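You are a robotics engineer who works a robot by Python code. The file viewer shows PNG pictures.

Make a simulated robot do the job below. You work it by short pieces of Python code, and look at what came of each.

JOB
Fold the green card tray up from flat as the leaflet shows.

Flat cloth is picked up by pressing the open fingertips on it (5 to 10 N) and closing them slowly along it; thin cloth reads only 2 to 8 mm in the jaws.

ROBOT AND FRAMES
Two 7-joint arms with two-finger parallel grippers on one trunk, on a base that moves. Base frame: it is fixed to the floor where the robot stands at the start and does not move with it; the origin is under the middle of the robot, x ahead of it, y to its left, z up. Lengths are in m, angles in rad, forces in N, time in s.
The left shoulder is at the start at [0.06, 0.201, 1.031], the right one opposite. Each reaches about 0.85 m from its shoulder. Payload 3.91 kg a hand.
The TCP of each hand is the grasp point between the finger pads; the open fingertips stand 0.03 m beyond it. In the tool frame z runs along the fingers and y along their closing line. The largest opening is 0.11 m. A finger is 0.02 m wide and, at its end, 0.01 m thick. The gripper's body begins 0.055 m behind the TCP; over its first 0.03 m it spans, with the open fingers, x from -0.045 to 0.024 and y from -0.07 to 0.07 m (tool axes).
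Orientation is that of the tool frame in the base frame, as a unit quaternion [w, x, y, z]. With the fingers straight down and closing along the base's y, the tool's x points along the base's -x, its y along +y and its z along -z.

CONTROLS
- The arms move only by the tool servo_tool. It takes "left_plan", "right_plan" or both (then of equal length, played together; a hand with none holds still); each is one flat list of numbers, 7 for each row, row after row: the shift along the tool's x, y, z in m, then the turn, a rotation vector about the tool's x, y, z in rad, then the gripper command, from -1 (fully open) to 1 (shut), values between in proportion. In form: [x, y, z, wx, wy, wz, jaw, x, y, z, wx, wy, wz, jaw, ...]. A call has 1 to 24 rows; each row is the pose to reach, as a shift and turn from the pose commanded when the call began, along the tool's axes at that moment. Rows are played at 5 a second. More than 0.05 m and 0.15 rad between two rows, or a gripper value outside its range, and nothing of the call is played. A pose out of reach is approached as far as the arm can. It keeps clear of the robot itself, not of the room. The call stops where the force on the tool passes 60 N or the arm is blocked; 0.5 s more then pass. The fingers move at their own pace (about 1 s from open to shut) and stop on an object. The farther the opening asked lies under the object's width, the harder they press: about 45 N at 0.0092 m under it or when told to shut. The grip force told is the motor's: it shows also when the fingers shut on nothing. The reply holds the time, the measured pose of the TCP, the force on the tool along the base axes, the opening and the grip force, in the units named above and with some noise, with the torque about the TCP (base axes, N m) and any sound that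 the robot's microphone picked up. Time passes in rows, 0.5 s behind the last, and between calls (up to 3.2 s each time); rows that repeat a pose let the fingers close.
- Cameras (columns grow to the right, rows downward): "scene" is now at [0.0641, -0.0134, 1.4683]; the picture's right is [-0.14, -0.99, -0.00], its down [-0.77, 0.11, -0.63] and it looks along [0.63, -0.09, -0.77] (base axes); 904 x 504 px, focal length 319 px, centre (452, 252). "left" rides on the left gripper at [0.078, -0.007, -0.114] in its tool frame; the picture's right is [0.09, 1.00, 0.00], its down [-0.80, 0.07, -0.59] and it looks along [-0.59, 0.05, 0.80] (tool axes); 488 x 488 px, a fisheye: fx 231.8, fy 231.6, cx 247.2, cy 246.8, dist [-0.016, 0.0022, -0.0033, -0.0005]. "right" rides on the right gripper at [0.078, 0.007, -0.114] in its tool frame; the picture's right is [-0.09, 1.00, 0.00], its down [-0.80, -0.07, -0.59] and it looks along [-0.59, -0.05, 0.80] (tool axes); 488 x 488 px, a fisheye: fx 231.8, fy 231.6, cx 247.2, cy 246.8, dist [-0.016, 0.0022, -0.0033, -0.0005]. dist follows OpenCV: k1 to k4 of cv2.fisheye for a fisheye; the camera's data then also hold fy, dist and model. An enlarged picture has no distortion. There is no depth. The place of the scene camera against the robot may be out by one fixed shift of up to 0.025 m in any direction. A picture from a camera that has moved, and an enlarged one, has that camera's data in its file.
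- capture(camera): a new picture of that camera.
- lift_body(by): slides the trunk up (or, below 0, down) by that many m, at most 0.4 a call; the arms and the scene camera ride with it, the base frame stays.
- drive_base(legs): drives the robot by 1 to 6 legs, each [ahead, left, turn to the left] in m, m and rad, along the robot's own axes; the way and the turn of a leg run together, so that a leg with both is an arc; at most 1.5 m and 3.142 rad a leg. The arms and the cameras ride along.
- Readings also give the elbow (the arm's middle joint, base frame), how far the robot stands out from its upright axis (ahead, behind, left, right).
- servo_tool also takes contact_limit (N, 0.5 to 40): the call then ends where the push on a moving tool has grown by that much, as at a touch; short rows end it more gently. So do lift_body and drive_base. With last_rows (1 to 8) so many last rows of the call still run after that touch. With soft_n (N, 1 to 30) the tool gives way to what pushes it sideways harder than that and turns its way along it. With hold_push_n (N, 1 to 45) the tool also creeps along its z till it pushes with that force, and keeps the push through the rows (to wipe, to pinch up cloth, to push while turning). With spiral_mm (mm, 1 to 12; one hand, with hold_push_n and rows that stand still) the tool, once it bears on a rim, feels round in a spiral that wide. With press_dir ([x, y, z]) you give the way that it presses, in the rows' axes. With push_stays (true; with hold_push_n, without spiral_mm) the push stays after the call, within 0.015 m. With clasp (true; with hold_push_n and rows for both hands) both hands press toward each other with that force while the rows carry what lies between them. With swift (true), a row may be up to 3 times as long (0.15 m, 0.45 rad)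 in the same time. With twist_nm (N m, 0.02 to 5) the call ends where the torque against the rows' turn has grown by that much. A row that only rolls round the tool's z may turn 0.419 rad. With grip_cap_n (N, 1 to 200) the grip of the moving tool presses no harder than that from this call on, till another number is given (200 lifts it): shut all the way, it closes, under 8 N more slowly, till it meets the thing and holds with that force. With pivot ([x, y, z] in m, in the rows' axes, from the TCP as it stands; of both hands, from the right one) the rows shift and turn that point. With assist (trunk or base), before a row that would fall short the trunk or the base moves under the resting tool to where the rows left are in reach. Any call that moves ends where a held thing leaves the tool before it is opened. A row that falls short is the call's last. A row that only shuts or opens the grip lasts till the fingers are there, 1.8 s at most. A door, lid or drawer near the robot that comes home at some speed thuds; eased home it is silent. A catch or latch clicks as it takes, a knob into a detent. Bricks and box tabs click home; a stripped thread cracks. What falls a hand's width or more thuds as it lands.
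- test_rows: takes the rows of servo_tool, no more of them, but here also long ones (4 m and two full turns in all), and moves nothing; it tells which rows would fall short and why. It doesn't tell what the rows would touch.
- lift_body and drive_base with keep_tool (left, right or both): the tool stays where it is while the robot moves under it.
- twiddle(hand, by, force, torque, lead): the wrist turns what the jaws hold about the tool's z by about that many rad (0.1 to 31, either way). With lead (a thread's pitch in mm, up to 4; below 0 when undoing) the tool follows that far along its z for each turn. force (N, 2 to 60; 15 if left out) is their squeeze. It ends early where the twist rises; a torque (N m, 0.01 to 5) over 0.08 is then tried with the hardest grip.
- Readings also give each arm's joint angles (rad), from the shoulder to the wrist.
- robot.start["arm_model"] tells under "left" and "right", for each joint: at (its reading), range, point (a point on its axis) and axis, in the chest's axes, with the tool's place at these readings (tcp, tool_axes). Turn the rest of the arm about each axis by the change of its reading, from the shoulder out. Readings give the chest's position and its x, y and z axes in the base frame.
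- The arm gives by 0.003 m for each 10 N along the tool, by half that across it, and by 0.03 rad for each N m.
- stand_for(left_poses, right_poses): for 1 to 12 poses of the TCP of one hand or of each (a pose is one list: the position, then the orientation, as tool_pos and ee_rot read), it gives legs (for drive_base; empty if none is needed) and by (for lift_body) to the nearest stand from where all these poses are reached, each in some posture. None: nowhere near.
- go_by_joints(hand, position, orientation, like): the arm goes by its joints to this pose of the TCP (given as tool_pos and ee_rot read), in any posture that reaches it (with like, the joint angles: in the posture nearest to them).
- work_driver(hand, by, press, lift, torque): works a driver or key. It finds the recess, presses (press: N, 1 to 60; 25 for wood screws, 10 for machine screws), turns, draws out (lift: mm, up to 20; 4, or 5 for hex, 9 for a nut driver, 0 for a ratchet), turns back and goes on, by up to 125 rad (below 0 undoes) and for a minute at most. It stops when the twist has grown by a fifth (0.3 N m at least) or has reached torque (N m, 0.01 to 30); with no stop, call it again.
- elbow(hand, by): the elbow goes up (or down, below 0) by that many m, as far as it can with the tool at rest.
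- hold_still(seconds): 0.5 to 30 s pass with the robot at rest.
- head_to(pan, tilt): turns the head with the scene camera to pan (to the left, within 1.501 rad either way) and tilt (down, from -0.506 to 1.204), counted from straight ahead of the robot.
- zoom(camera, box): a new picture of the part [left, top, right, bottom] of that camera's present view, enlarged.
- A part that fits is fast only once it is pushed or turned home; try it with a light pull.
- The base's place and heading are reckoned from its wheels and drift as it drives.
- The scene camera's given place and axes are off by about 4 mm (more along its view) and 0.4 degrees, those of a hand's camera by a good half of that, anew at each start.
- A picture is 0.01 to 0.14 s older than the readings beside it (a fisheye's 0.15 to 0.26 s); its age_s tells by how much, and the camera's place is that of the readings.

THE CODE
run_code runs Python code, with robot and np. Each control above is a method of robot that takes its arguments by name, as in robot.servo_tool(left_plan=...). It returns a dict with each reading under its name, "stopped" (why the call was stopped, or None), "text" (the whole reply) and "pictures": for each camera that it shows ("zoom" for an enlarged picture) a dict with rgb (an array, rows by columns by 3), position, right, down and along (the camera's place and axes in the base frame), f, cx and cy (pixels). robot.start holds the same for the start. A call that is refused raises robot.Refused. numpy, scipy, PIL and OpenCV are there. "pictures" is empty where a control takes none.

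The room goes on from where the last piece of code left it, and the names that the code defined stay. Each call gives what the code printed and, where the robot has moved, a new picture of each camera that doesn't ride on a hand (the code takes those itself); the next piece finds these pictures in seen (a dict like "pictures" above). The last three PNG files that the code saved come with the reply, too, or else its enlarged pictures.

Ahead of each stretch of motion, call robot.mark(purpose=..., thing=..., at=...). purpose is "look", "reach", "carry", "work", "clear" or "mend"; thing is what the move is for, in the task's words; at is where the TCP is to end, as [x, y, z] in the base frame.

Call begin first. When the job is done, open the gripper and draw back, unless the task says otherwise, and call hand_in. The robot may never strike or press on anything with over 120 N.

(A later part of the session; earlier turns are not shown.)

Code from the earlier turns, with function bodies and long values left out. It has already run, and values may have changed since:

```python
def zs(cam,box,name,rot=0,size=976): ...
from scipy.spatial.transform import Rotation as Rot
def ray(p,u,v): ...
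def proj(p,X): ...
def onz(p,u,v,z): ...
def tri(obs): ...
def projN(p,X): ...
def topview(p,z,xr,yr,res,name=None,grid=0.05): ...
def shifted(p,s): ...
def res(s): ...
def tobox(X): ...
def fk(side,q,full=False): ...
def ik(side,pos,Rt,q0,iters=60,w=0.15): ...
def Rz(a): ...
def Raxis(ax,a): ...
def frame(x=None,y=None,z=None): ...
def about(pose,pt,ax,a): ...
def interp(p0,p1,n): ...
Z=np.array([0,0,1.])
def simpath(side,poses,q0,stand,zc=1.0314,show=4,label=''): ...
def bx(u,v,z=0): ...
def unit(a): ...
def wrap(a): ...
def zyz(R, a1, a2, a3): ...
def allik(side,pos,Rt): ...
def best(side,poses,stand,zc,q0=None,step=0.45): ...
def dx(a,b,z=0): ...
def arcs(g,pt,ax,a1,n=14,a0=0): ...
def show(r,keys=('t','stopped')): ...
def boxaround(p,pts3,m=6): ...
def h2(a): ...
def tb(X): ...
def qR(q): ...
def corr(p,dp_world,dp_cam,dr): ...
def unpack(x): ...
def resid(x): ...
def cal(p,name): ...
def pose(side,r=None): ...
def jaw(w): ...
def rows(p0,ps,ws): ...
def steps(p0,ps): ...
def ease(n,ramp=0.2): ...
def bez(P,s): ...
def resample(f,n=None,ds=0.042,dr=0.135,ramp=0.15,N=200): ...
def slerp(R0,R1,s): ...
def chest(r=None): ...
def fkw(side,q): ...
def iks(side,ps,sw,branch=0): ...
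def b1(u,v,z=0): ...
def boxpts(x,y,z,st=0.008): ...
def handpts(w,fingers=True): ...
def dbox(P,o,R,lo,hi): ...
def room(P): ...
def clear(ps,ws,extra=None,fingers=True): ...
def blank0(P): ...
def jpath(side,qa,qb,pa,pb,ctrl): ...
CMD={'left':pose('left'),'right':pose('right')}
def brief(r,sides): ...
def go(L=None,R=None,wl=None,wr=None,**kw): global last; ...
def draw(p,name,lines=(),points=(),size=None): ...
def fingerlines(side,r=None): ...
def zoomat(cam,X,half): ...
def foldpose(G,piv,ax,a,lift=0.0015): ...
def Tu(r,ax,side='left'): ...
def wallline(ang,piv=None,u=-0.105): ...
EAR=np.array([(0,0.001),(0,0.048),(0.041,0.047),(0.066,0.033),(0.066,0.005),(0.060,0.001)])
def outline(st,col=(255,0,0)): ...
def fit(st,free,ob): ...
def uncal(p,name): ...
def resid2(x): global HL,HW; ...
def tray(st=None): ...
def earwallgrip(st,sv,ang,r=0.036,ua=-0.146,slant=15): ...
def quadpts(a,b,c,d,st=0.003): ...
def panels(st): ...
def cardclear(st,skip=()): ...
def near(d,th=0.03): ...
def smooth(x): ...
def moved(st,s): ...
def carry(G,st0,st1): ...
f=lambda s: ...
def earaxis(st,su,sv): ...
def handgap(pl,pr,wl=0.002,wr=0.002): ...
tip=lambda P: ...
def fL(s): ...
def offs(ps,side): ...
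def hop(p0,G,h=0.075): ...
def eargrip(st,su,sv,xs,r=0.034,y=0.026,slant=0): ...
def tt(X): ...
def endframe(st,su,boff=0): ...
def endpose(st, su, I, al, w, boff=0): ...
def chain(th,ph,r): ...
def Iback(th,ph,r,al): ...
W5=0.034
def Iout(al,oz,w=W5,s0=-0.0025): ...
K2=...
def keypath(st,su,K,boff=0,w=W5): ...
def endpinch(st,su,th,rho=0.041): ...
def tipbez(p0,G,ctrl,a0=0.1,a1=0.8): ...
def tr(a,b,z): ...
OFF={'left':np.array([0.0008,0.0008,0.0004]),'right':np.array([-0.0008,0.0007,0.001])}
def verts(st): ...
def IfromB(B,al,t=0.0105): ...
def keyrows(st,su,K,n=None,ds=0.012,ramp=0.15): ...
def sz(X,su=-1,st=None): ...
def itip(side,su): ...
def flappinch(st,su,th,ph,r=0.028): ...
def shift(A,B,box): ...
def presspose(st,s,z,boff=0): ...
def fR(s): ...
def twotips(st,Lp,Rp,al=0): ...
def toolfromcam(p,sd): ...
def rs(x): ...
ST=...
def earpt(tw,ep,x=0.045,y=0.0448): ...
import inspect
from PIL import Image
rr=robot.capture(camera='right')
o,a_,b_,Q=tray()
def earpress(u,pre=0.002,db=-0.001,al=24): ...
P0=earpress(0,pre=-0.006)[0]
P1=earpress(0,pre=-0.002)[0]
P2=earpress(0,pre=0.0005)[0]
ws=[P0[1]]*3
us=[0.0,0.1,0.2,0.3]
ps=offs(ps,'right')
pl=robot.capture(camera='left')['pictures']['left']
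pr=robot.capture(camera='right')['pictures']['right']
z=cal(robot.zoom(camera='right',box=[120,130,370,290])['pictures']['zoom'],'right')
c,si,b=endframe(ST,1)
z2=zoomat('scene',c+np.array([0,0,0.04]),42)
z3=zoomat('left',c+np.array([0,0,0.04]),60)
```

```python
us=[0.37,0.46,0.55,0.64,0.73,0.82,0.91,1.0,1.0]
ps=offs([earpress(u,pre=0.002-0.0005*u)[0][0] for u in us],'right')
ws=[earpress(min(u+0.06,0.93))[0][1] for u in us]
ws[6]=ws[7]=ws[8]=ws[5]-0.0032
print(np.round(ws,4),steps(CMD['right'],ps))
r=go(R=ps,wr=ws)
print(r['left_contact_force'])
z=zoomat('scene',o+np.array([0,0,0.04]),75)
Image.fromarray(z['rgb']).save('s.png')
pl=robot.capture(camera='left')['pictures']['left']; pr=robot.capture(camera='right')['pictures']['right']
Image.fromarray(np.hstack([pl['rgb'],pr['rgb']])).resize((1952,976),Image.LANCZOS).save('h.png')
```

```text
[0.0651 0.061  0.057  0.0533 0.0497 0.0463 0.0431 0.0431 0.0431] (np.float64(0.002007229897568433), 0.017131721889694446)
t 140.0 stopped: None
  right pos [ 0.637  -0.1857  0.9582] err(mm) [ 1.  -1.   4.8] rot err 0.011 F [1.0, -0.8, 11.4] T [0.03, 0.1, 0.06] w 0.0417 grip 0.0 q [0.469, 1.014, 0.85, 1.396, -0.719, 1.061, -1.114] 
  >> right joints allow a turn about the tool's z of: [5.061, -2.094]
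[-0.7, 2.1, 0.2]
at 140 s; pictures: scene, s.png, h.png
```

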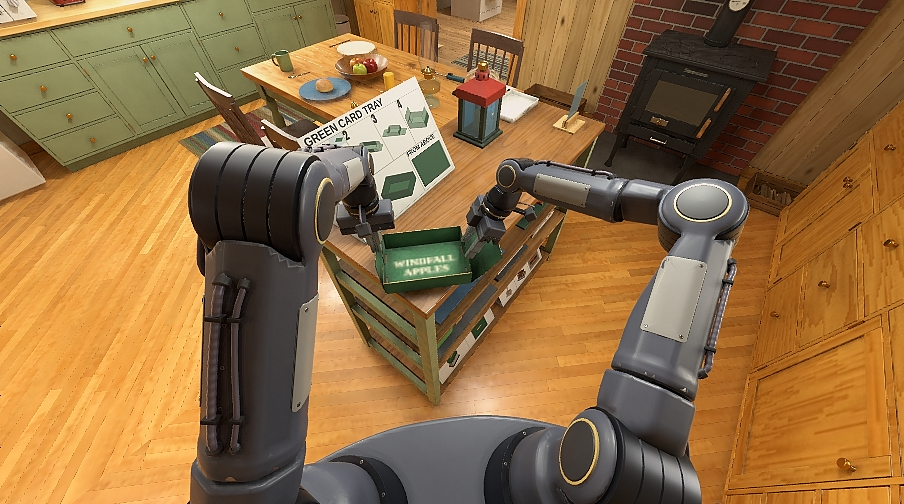

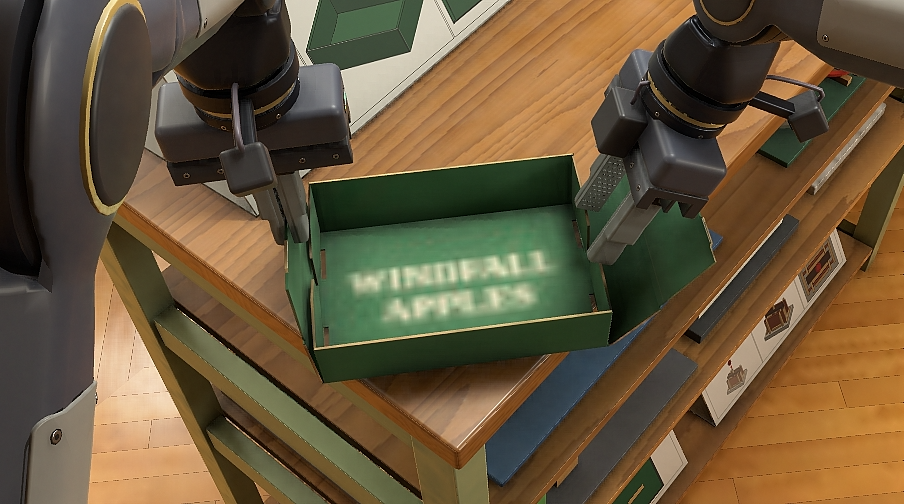

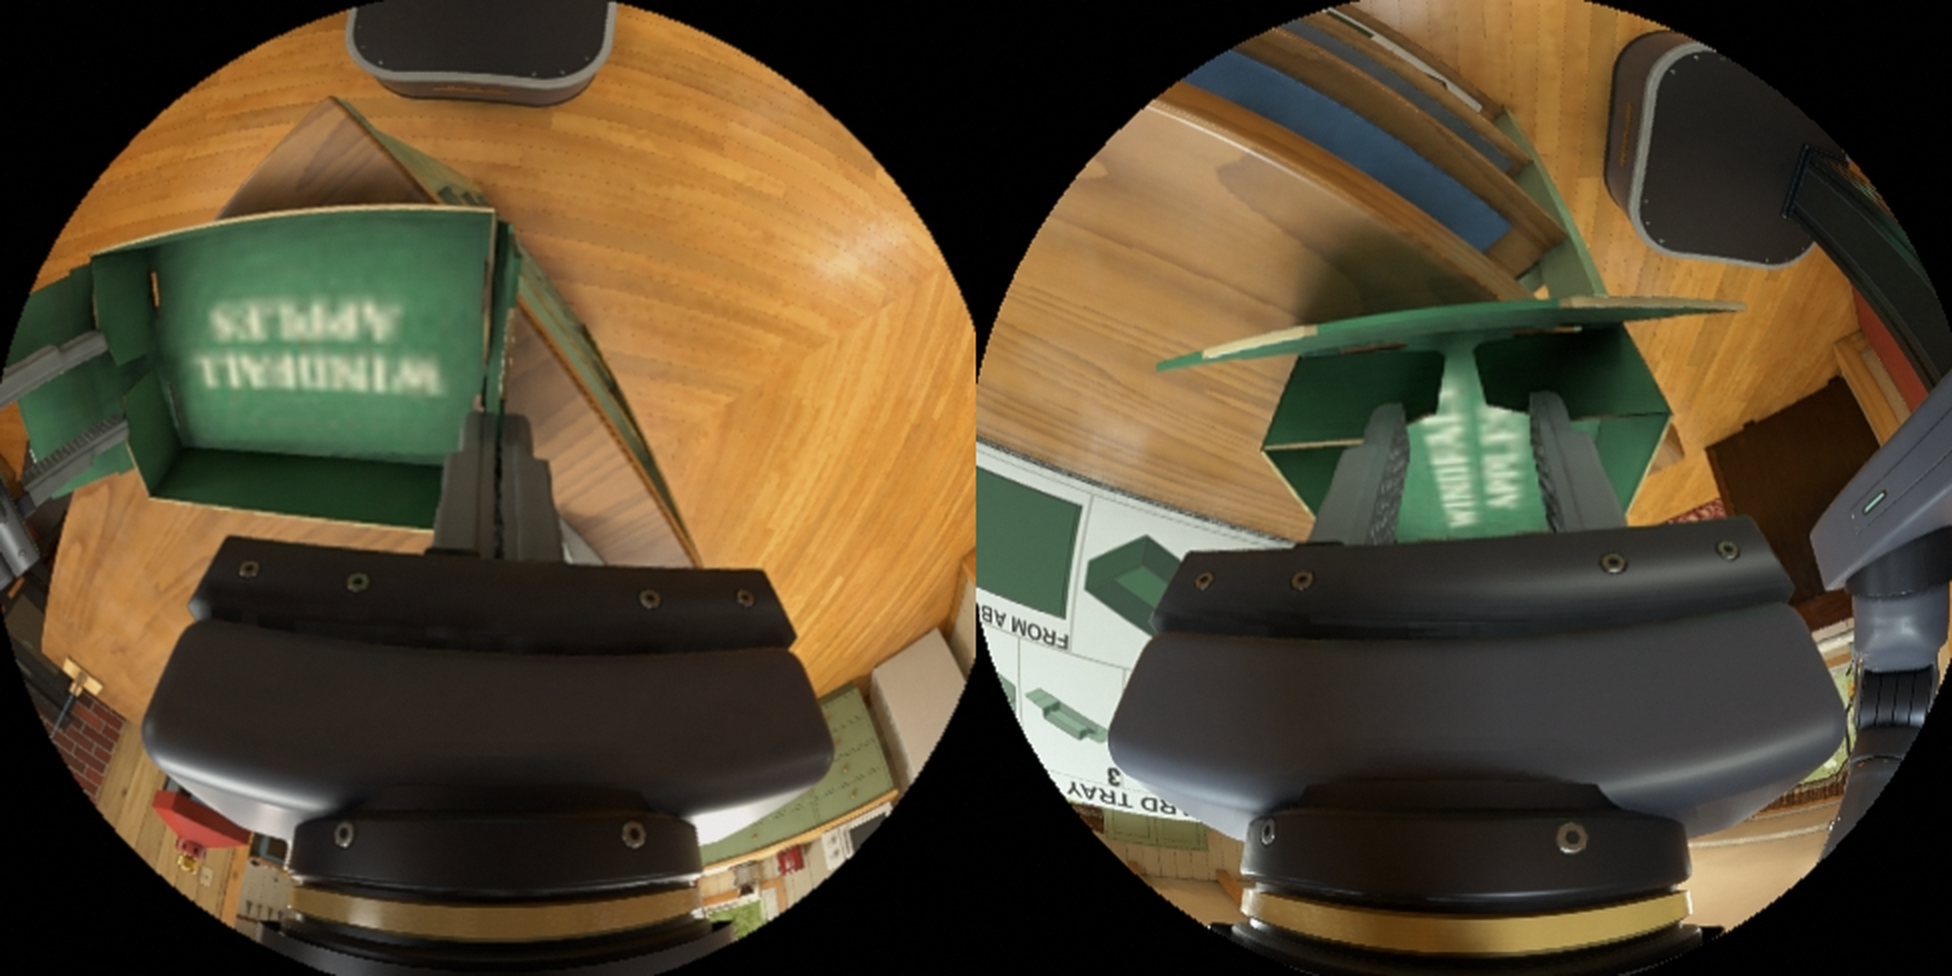

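```python
s1=dict(ST); s1.update(wL=86,wR=86,eFL=90,eFR=90)
zs_=zoomat('scene',o+np.array([0,0,0.04]),42)
draw(zs_,'s.png',outline(s1)); Image.fromarray(zs_['rgb']).save('s0.png')
zr=cal(robot.zoom(camera='right',box=[120,130,370,290])['pictures']['zoom'],'right')
draw(zr,'h.png',outline(s1))
```

```text
at 140 s; pictures: s.png, s0.png, h.png
```

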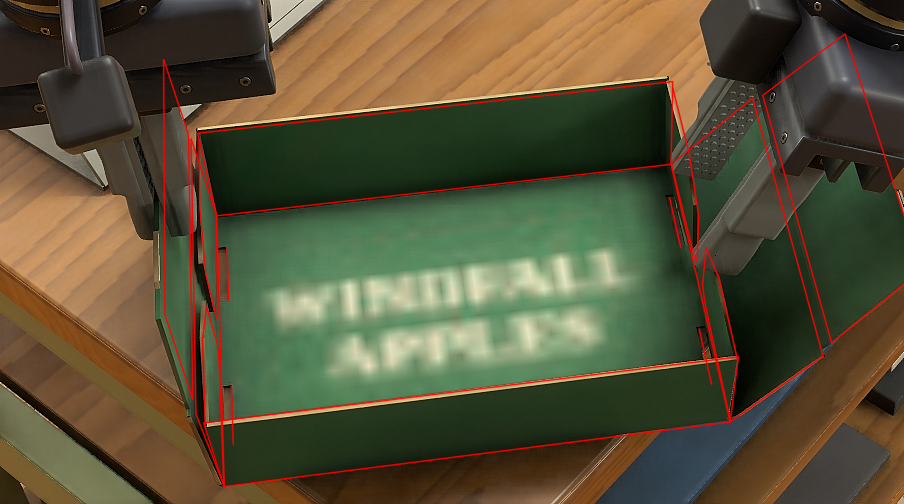

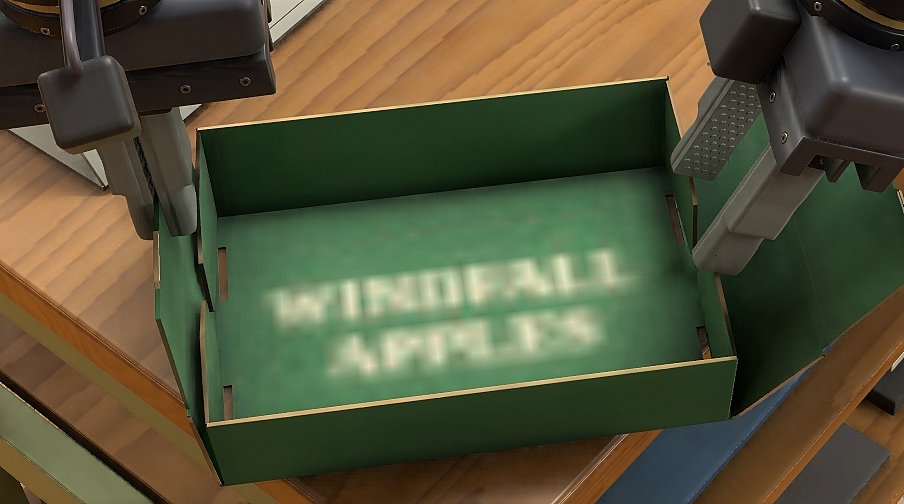

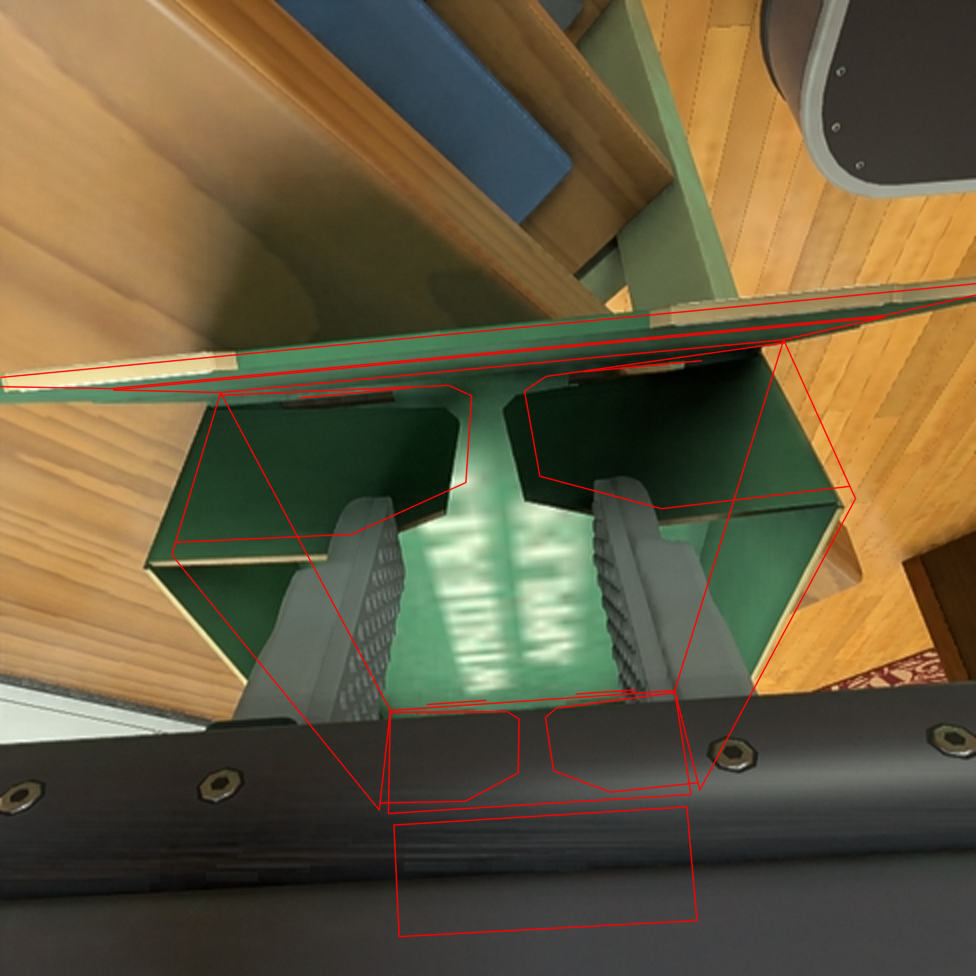

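```python
p0,R0=CMD['right']
ps=[(p0-Z*0.0003,R0),(p0-Z*0.0008,R0),(p0-Z*0.0013,R0)]
r=go(R=ps,wr=[0.0392,0.0352,0.0352])
print(r['left_contact_force'])
s1=dict(ST); s1.update(wL=90,wR=90,eFL=90,eFR=90)
zs_=zoomat('scene',o+np.array([0,0,0.04]),42)
draw(zs_,'s.png',outline(s1))
zr=cal(robot.zoom(camera='right',box=[120,130,370,290])['pictures']['zoom'],'right')
draw(zr,'h.png',outline(s1))
zl=zoomat('left',o-0.09*a_+np.array([0,0,0.04]),110)
draw(zl,'l.png',outline(s1))
```

```text
t 141.0 stopped: None
  right pos [ 0.6372 -0.1845  0.9546] err(mm) [1.2 0.2 2.5] rot err 0.005 F [0.5, 0.1, 8.3] T [0.0, 0.14, 0.04] w 0.0340 grip 0.1 q [0.468, 1.016, 0.845, 1.4, -0.723, 1.056, -1.108] 
  >> right joints allow a turn about the tool's z of: [5.061, -2.094]
[0.2, 0.6, 0.8]
at 141 s; pictures: scene, s.png, h.png, l.png
```

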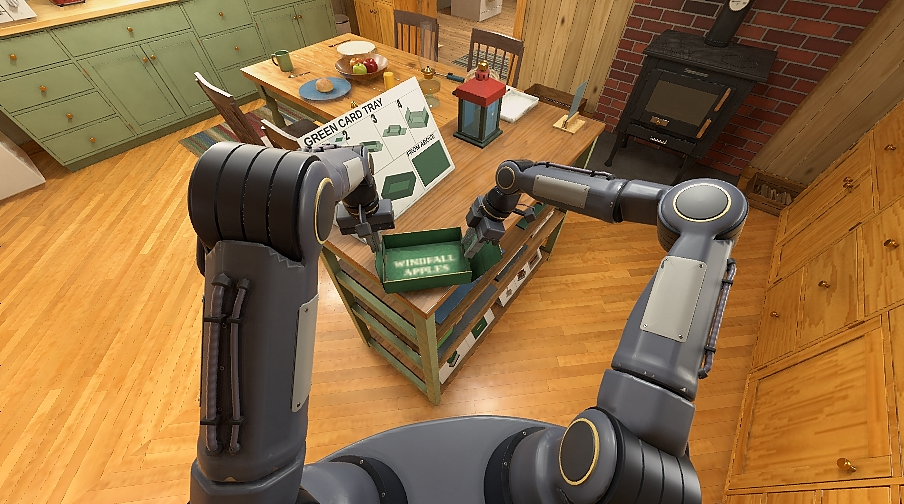

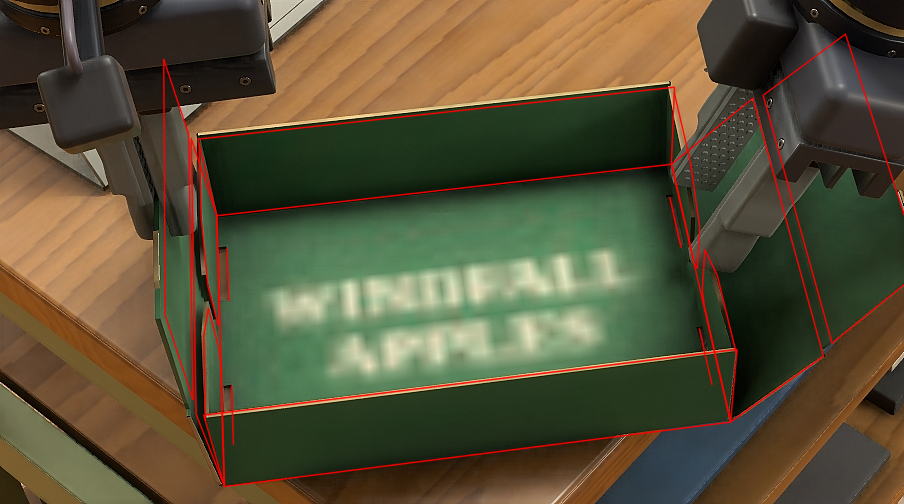

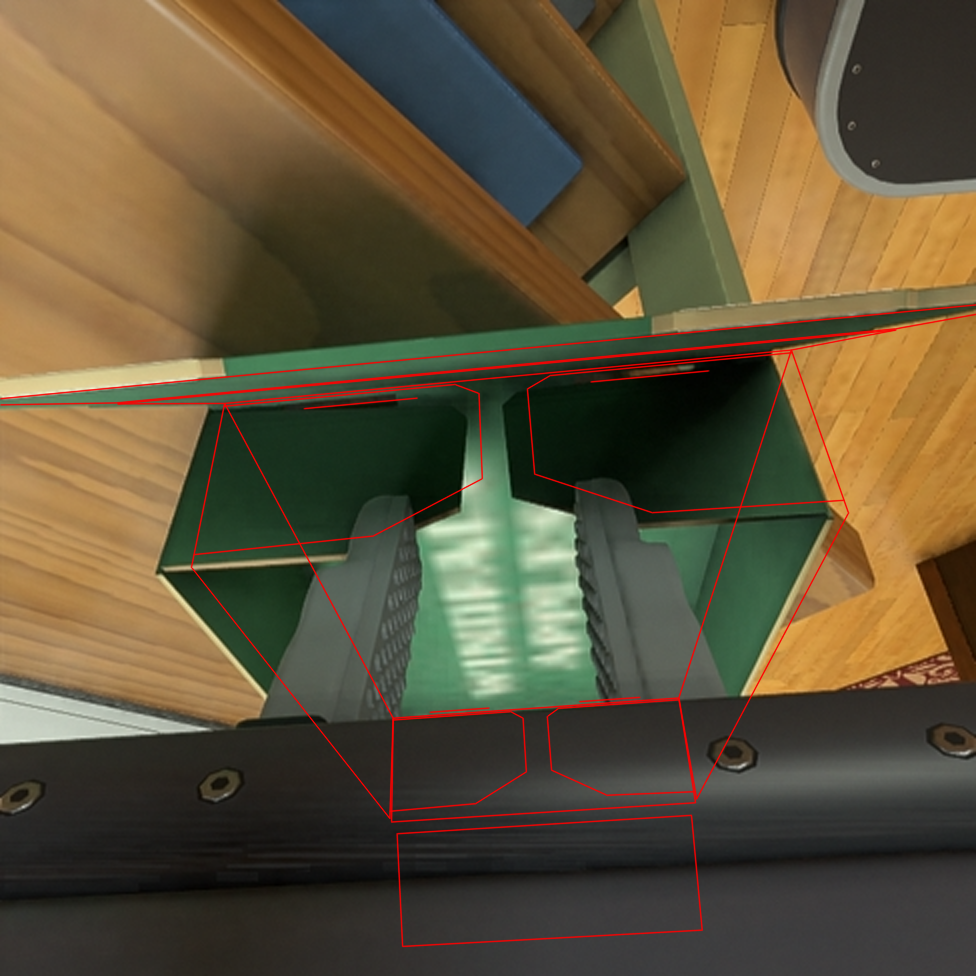

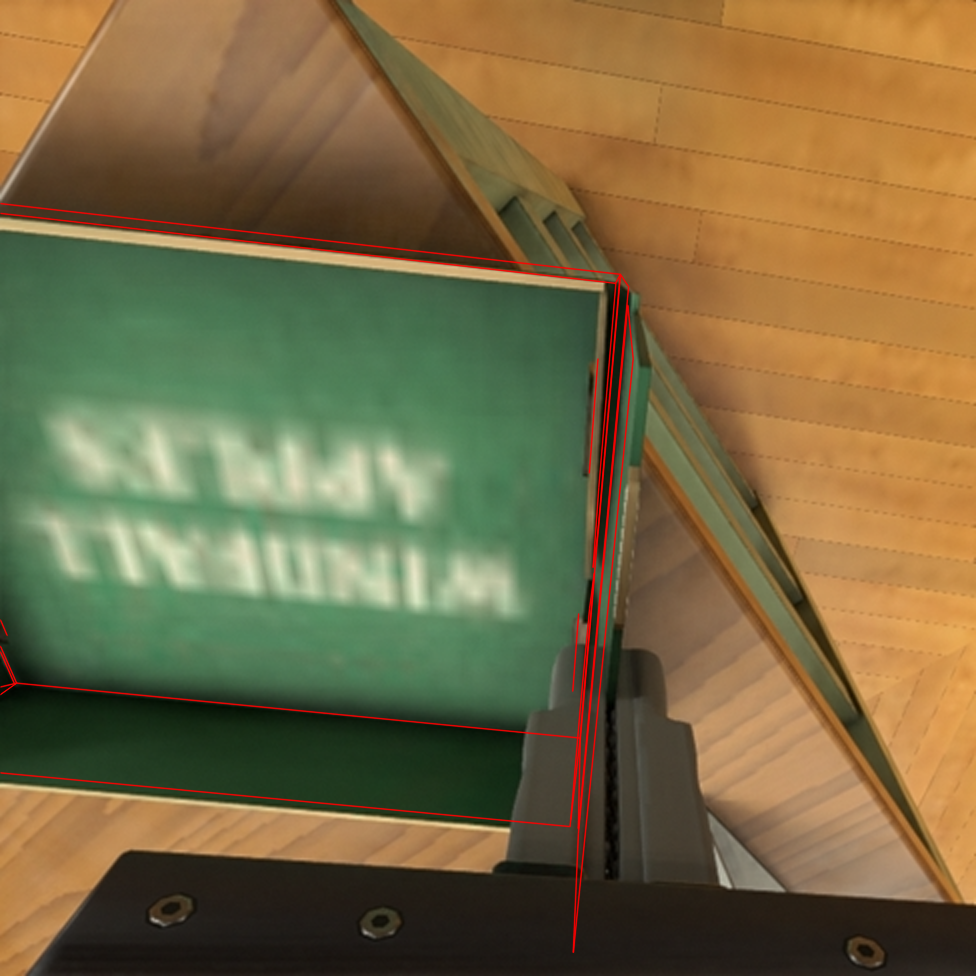

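```python
ST.update(wL=90,wR=90,eFL=92,eFR=92)
def zavg(cam,box,n=8):
    P=[cal(robot.zoom(camera=cam,box=box)['pictures']['zoom'],cam) for i in range(n)]
    q=dict(P[-1]); q['position']=np.mean([p['position'] for p in P],0)
    M=Rot.from_matrix(np.array([np.stack([p['right'],p['down'],p['along']],1) for p in P])).mean().as_matrix()
    q['right'],q['down'],q['along']=M.T
    q['rgb']=np.mean([p['rgb'] for p in P],0).astype(np.uint8)
    print(cam,'pos sd',np.std([p['position'] for p in P],0))
    return q
pl=cal(robot.capture(camera='left')['pictures']['left'],'left')
u,v=proj(pl,verts(ST)['wNR']); print(u,v)
zl=zavg('left',[int(u-55),int(v-15),int(u+55),int(v+95)])
draw(zl,'l.png',outline(ST)); draw(zl,'l0.png')
print(zl['f'],sz(pose('left')[0]),sz(tip(pose('left'))),sz(tip(CMD['left'])))
T=[toolfromcam(cal(robot.capture(camera='left')['pictures']['left'],'left'),'left') for i in range(8)]
Tm=(np.mean([t[0] for t in T],0),Rot.from_matrix(np.array([t[1] for t in T])).mean().as_matrix()); print(sz(Tm[0]),sz(tip(Tm)),Tm[0]-CMD['left'][0])
```

```text
250.00717534507748 110.10002868159029
left pos sd [0. 0. 0.]
793.0 [-0.0064  0.1137  0.0011] [-0.0055  0.0837  0.0012] [-0.0055  0.0842  0.0016]
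[-0.0066  0.1133  0.0022] [-0.0057  0.0833  0.0023] [ 0.0002  0.0006 -0.0009]
at 141 s; pictures: l.png, l0.png
```

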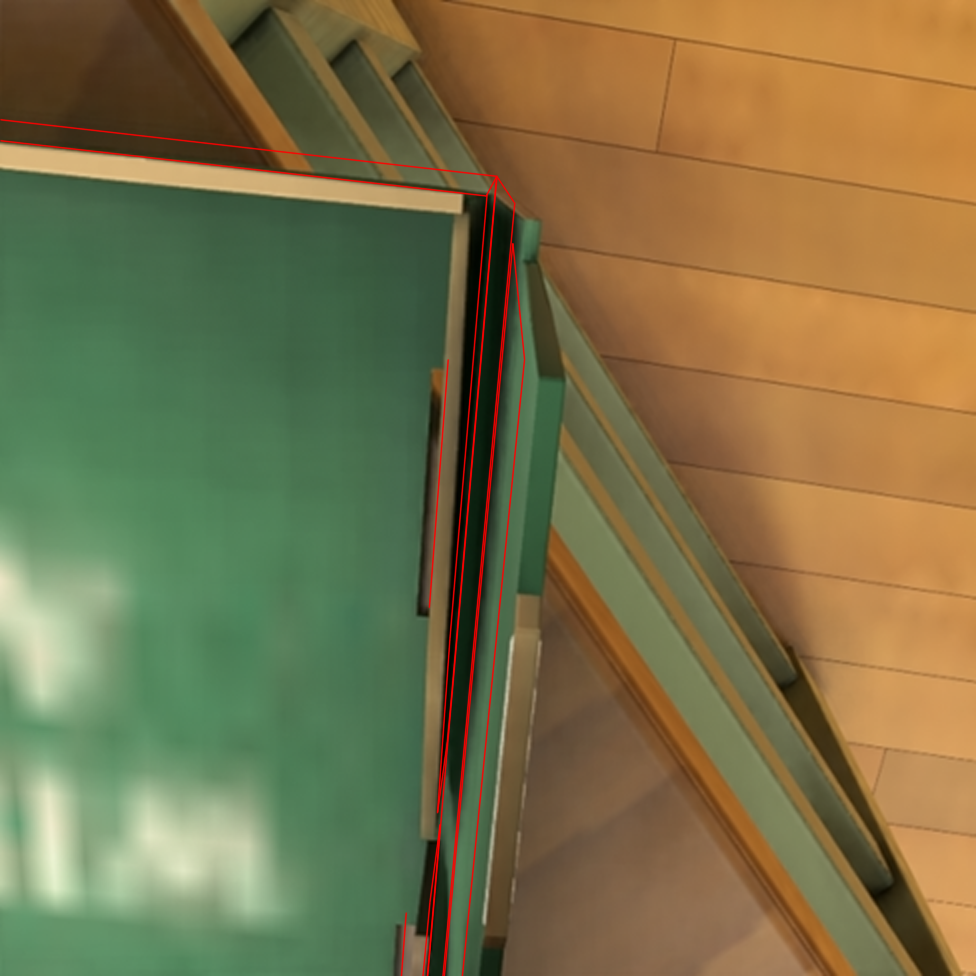

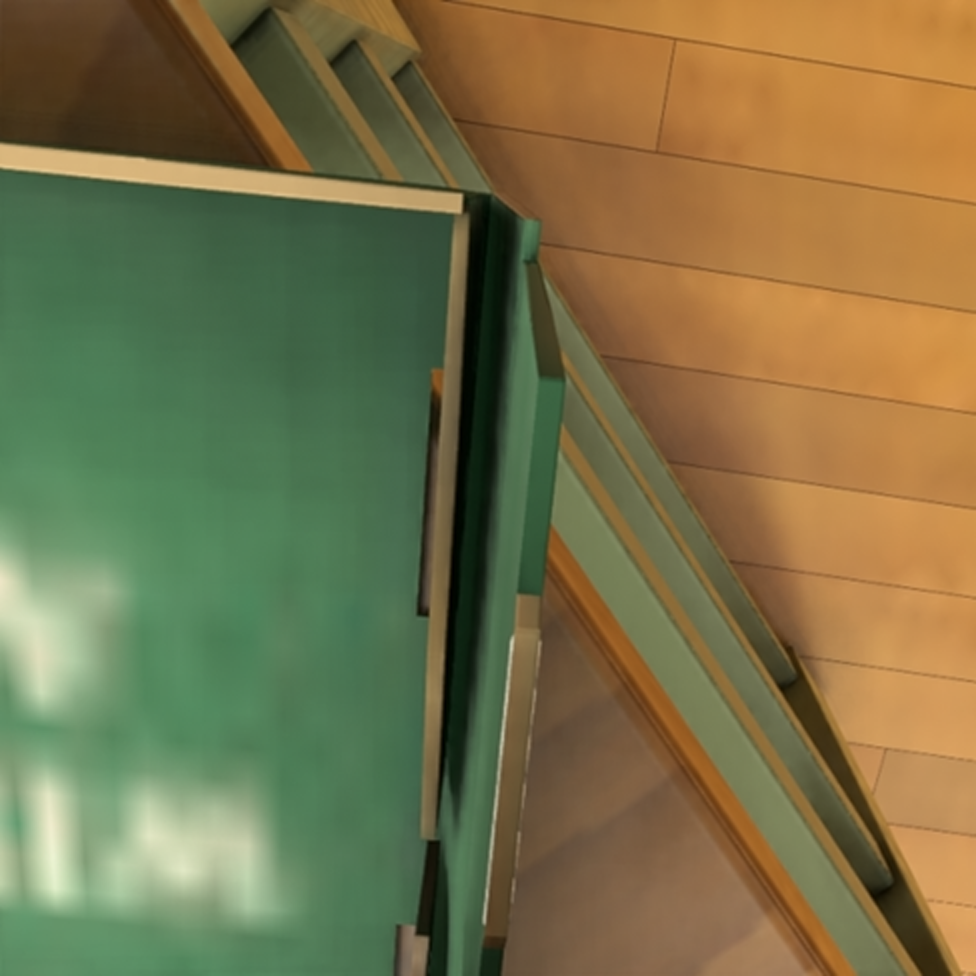

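```python
S0=0.0012
def kposes(su,KK,w=W5,side='left',s0=0.0): return offs([endpose(ST,su,np.array(k[:2])+[s0,0],k[2],w) for k in KK],side)
Ist=sz(tip(CMD['left'])-OFF['left'])[:2]+0.017*np.array([1,0.035]); print(Ist)
K=[(Ist,2),(np.array([0.004,0.102]),10),(np.array([-0.012,0.112]),20),(np.array([-0.033,0.113]),30)]
KK=keyrows(ST,-1,K,n=5)
ps=[CMD['left']]+kposes(-1,KK)
print(steps(CMD['left'],ps),near(clear(ps,W5)))
# rest of the sweep, for a check of room
Ks=[(np.array([-0.033,0.113]),30),(np.array([-0.050,0.106]),36),(np.array([-0.053,0.093]),40)]+[(IfromB(chain(th,ph,r_),al),al) for th,ph,r_,al in ((68,0,0.036,40),(80,0,0.038,39),(90,3,0.038,38),(90,20,0.038,38),(90,40,0.036,38),(90,58,0.034,37.5))]+[(k[0],k[1]) for k in K2[1:]]
for k in Ks: print(np.round(k[0],4),k[1],np.round(k[0]-W5*np.array([np.cos(np.radians(k[1])),np.sin(np.radians(k[1]))]),4))
ps2=kposes(-1,keyrows(ST,-1,Ks,n=18)); print(near(clear(ps2,W5),0.05),min(handgap(p,CMD['right'],W5,0.035) for p in ps2))
print(robot.test_rows(left_plan=rows(CMD['left'],ps+ps2,W5))['text'][:600])
robot.mark(purpose='reach',thing='left inner flap of the green card tray',at=[float(x) for x in ps2[3][0]])
r=go(L=ps,wl=W5)
print(r['right_contact_force'])
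zs_=zoomat('scene',o+np.array([0,0,0.04])-0.05*a_,50)
s1=dict(ST); s1.update(nN=68)
draw(zs_,'s.png',outline(s1))
zl=zoomat('left',o-0.12*a_+np.array([0,0,0.06]),110)
draw(zl,'l.png',outline(s1))
```

```text
[0.0106 0.0842]
(np.float64(0.015226710805345675), 0.1229770310350443) {}
[-0.033  0.113] 30 [-0.0624  0.096 ]
[-0.05   0.106] 36 [-0.0775  0.086 ]
[-0.053  0.093] 40 [-0.079   0.0711]
[-0.045   0.0799] 40 [-0.071   0.0581]
[-0.0266  0.0878] 39 [-0.0531  0.0664]
[-0.0079  0.0898] 38 [-0.0347  0.0688]
[0.004 0.088] 38 [-0.0228  0.067 ]
[0.0154 0.0801] 38 [-0.0114  0.0592]
[0.0223 0.0706] 37.5 [-0.0047  0.0499]
[0.0247 0.0645] 37 [-0.0025  0.044 ]
[0.0275 0.056 ] 28 [-0.0025  0.04  ]
[0.0294 0.0456] 20 [-0.0025  0.034 ]
[0.0308 0.0341] 12 [-0.0025  0.027 ]
[0.0315 0.0218] 3 [-0.0025  0.02  ]
{'table': (0.0225, 17)} 0.12263208592485737
every row is in reach
t 143.1 stopped: None
  left pos [ 0.3696 -0.0847  1.0107] err(mm) [-2.4 -0.3 -1.6] rot err 0.004 F [-0.2, -1.1, -0.1] T [-0.01, -0.01, 0.04] w 0.0334 grip 0.0 q [-0.201, 0.747, -0.435, 1.4, 0.524, 1.115, -0.367] 
  >> left joints allow a turn about the tool's z of: [3.665, -3.665]
[0.1, -0.3, 7.6]
at 143 s; pictures: scene, s.png, l.png
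```

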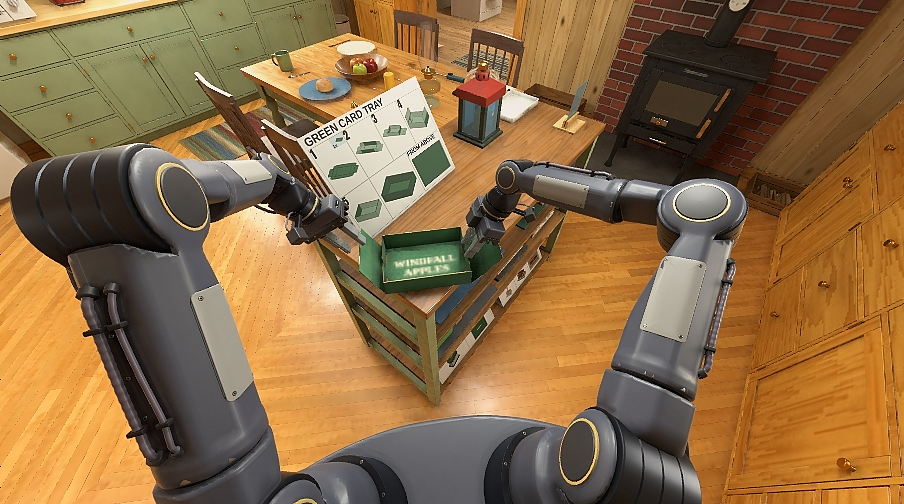

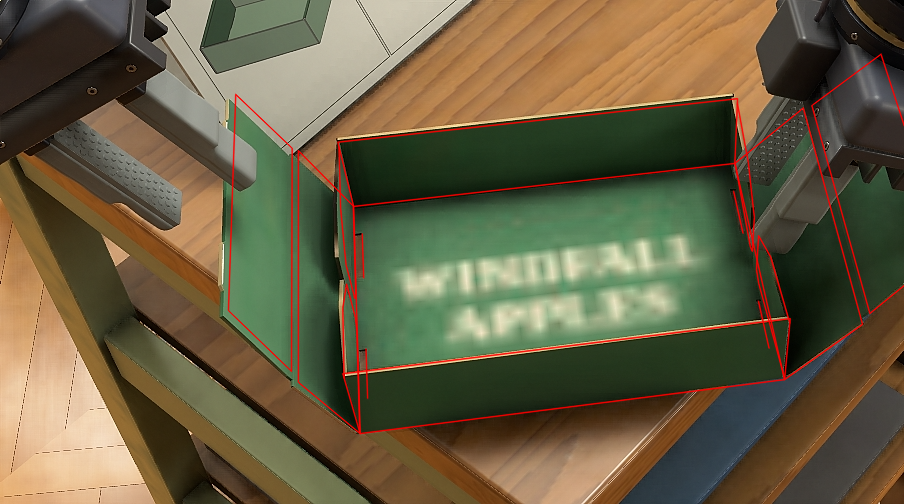

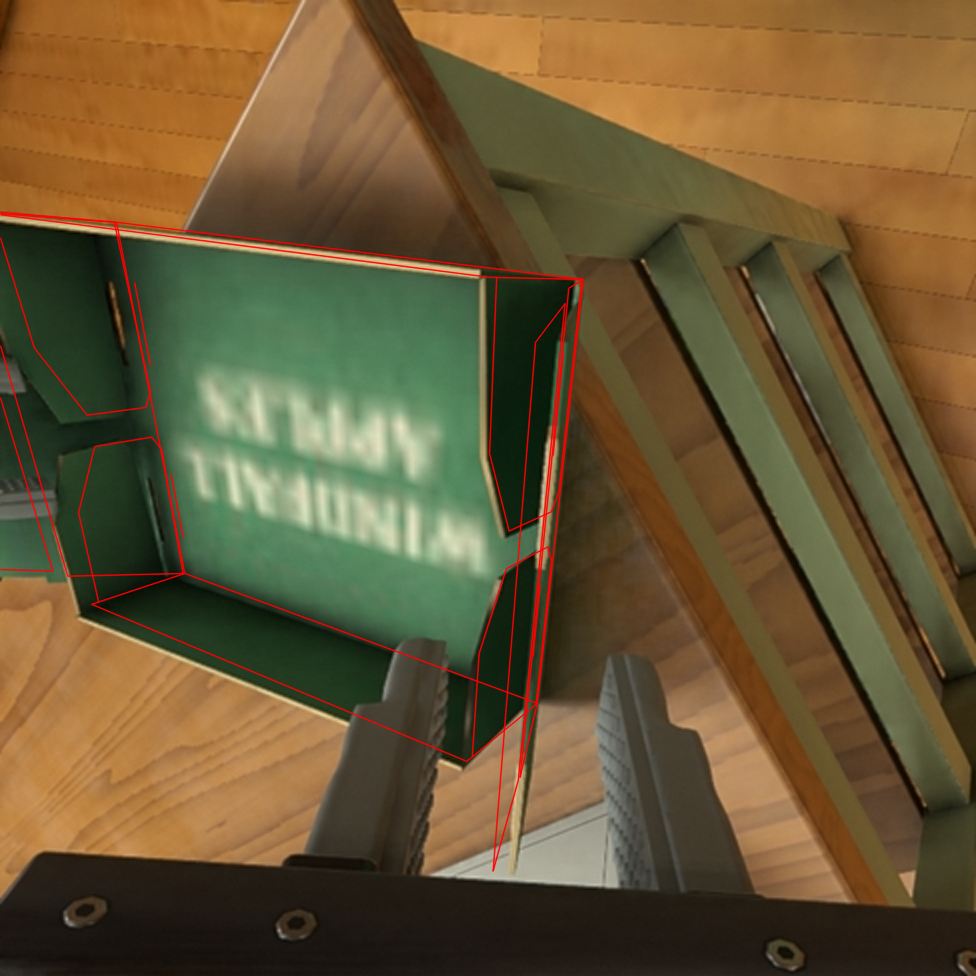

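```python
Ks=[(np.array([-0.034,0.113]),30),(np.array([-0.053,0.108]),35),(np.array([-0.061,0.095]),39),(np.array([-0.057,0.084]),40)]+[(IfromB(chain(th,ph,r_),al),al) for th,ph,r_,al in ((68,0,0.037,40),(80,0,0.038,39),(90,3,0.038,38),(90,20,0.038,38),(90,36,0.0365,38))]
ps=kposes(-1,keyrows(ST,-1,Ks,n=13),s0=S0)
print(steps(CMD['left'],ps),near(clear(ps,W5),0.05))
robot.mark(purpose='work',thing='left inner flap of the green card tray',at=[float(x) for x in ps[-1][0]])
r=go(L=ps,wl=W5)
print(r['right_contact_force'],sz(itip('left',-1)))
zs_=zoomat('scene',o+np.array([0,0,0.04])-0.05*a_,50)
s1=dict(ST); s1.update(nN=90,sN=18,eNL=89,eNR=89)
draw(zs_,'s.png',outline(s1)); draw(zs_,'s0.png')
zl=zoomat('left',o-0.10*a_+np.array([0,0,0.06]),110)
draw(zl,'l.png')
```

```text
(np.float64(0.012705695131488406), 0.04869293270643984) {}
t 146.1 stopped: None
  left pos [ 0.4126 -0.1001  0.9788] err(mm) [-2.1  0.5  1.8] rot err 0.002 F [-1.1, 2.4, 1.3] T [-0.01, -0.03, 0.05] w 0.0334 grip 0.0 q [-0.155, 0.829, -0.342, 1.433, 0.67, 1.038, -0.456] 
  >> left joints allow a turn about the tool's z of: [3.665, -3.665]
[1.3, -0.6, 8.3] [0.0132 0.0842 0.0003]
at 146 s; pictures: scene, s.png, s0.png, l.png
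```

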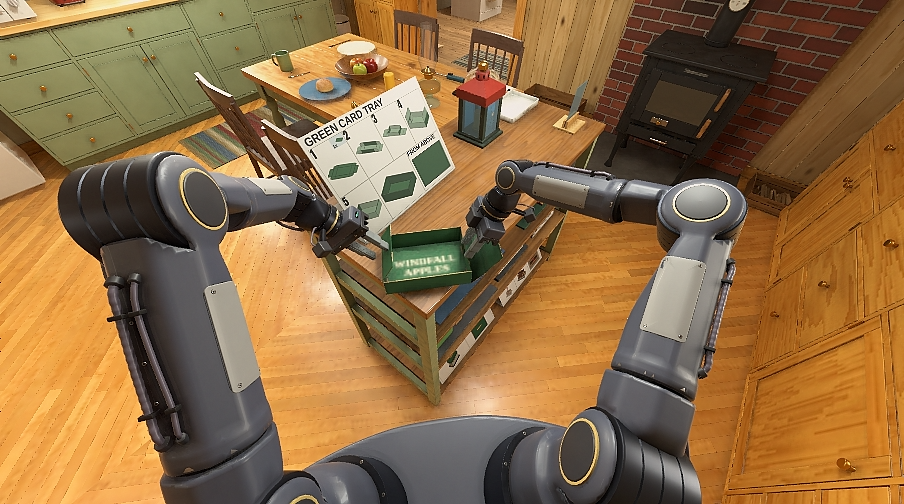

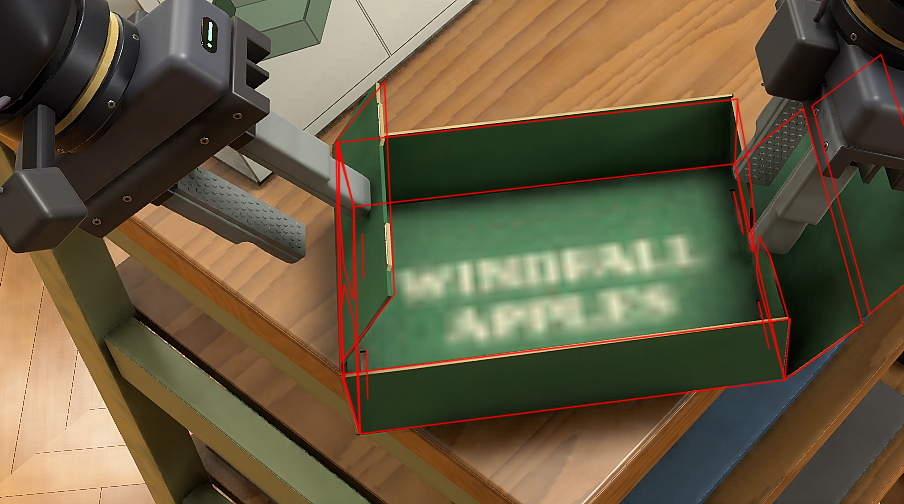

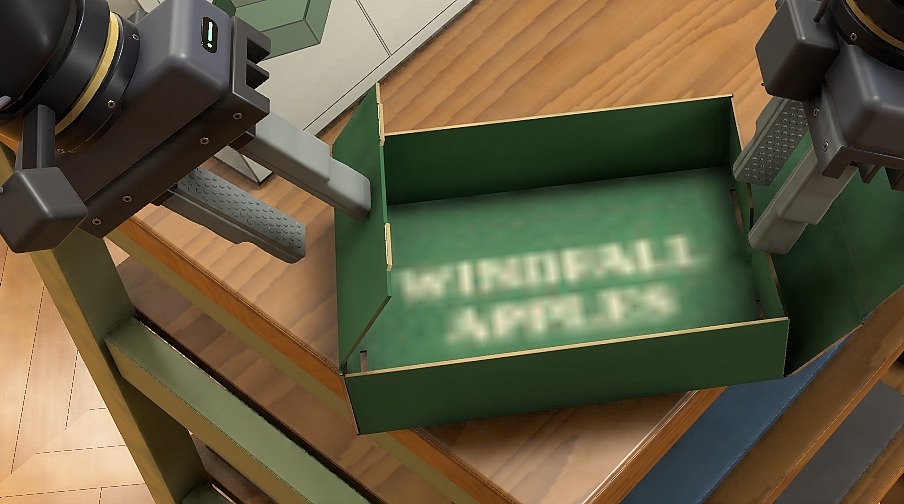

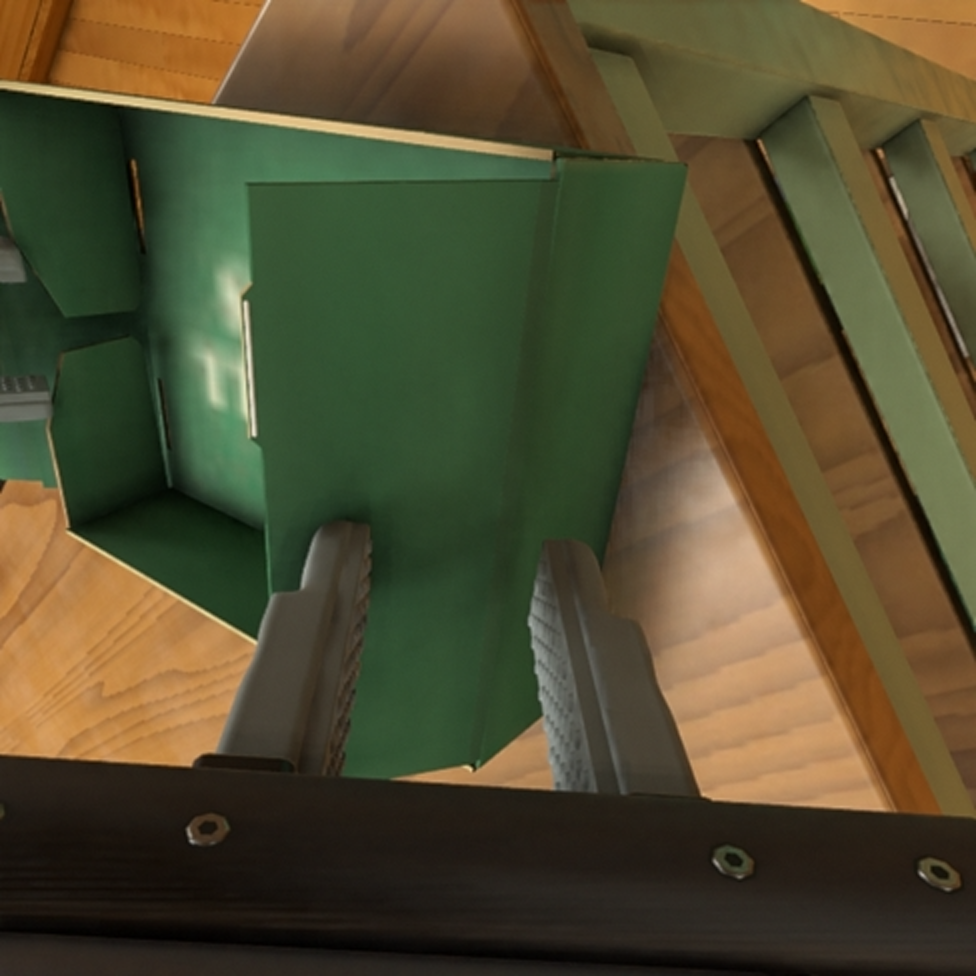

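```python
Ks=[(IfromB(chain(th,ph,r_),al),al) for th,ph,r_,al in ((90,36,0.0365,38),(90,58,0.034,37.5))]+[(k[0],k[1]) for k in K2[1:]]
ps=kposes(-1,keyrows(ST,-1,Ks,n=10),s0=S0)
print(steps(CMD['left'],ps),near(clear(ps,W5),0.05))
robot.mark(purpose='work',thing='left inner flap of the green card tray',at=[float(x) for x in ps[-1][0]])
r=go(L=ps,wl=W5,contact_limit=12)
print(r['right_contact_force'],sz(itip('left',-1)))
zs_=zoomat('scene',o+np.array([0,0,0.04])-0.05*a_,50)
s1=dict(ST); s1.update(nN=90,sN=72,eNL=90,eNR=90)
draw(zs_,'s.png',outline(s1)); draw(zs_,'s0.png')
zl=zoomat('left',o-0.10*a_+np.array([0,0,0.03]),130)
draw(zl,'l.png')
```

```text
(np.float64(0.007452573531204236), 0.12473346538980769) {'table': (0.0225, 9)}
t 148.9 stopped: None
  left pos [ 0.4448 -0.1113  0.9346] err(mm) [1.2 0.3 2. ] rot err 0.009 F [-1.0, 0.7, 2.6] T [0.02, 0.02, 0.05] w 0.0343 grip 1.7 q [-0.614, 1.052, -0.682, 1.375, 0.356, 0.929, 0.005] 
  >> left joints allow a turn about the tool's z of: [3.665, -3.491]
[-1.0, -0.3, 7.6] [0.0345 0.0243 0.0014]
at 149 s; pictures: scene, s.png, s0.png, l.png
```

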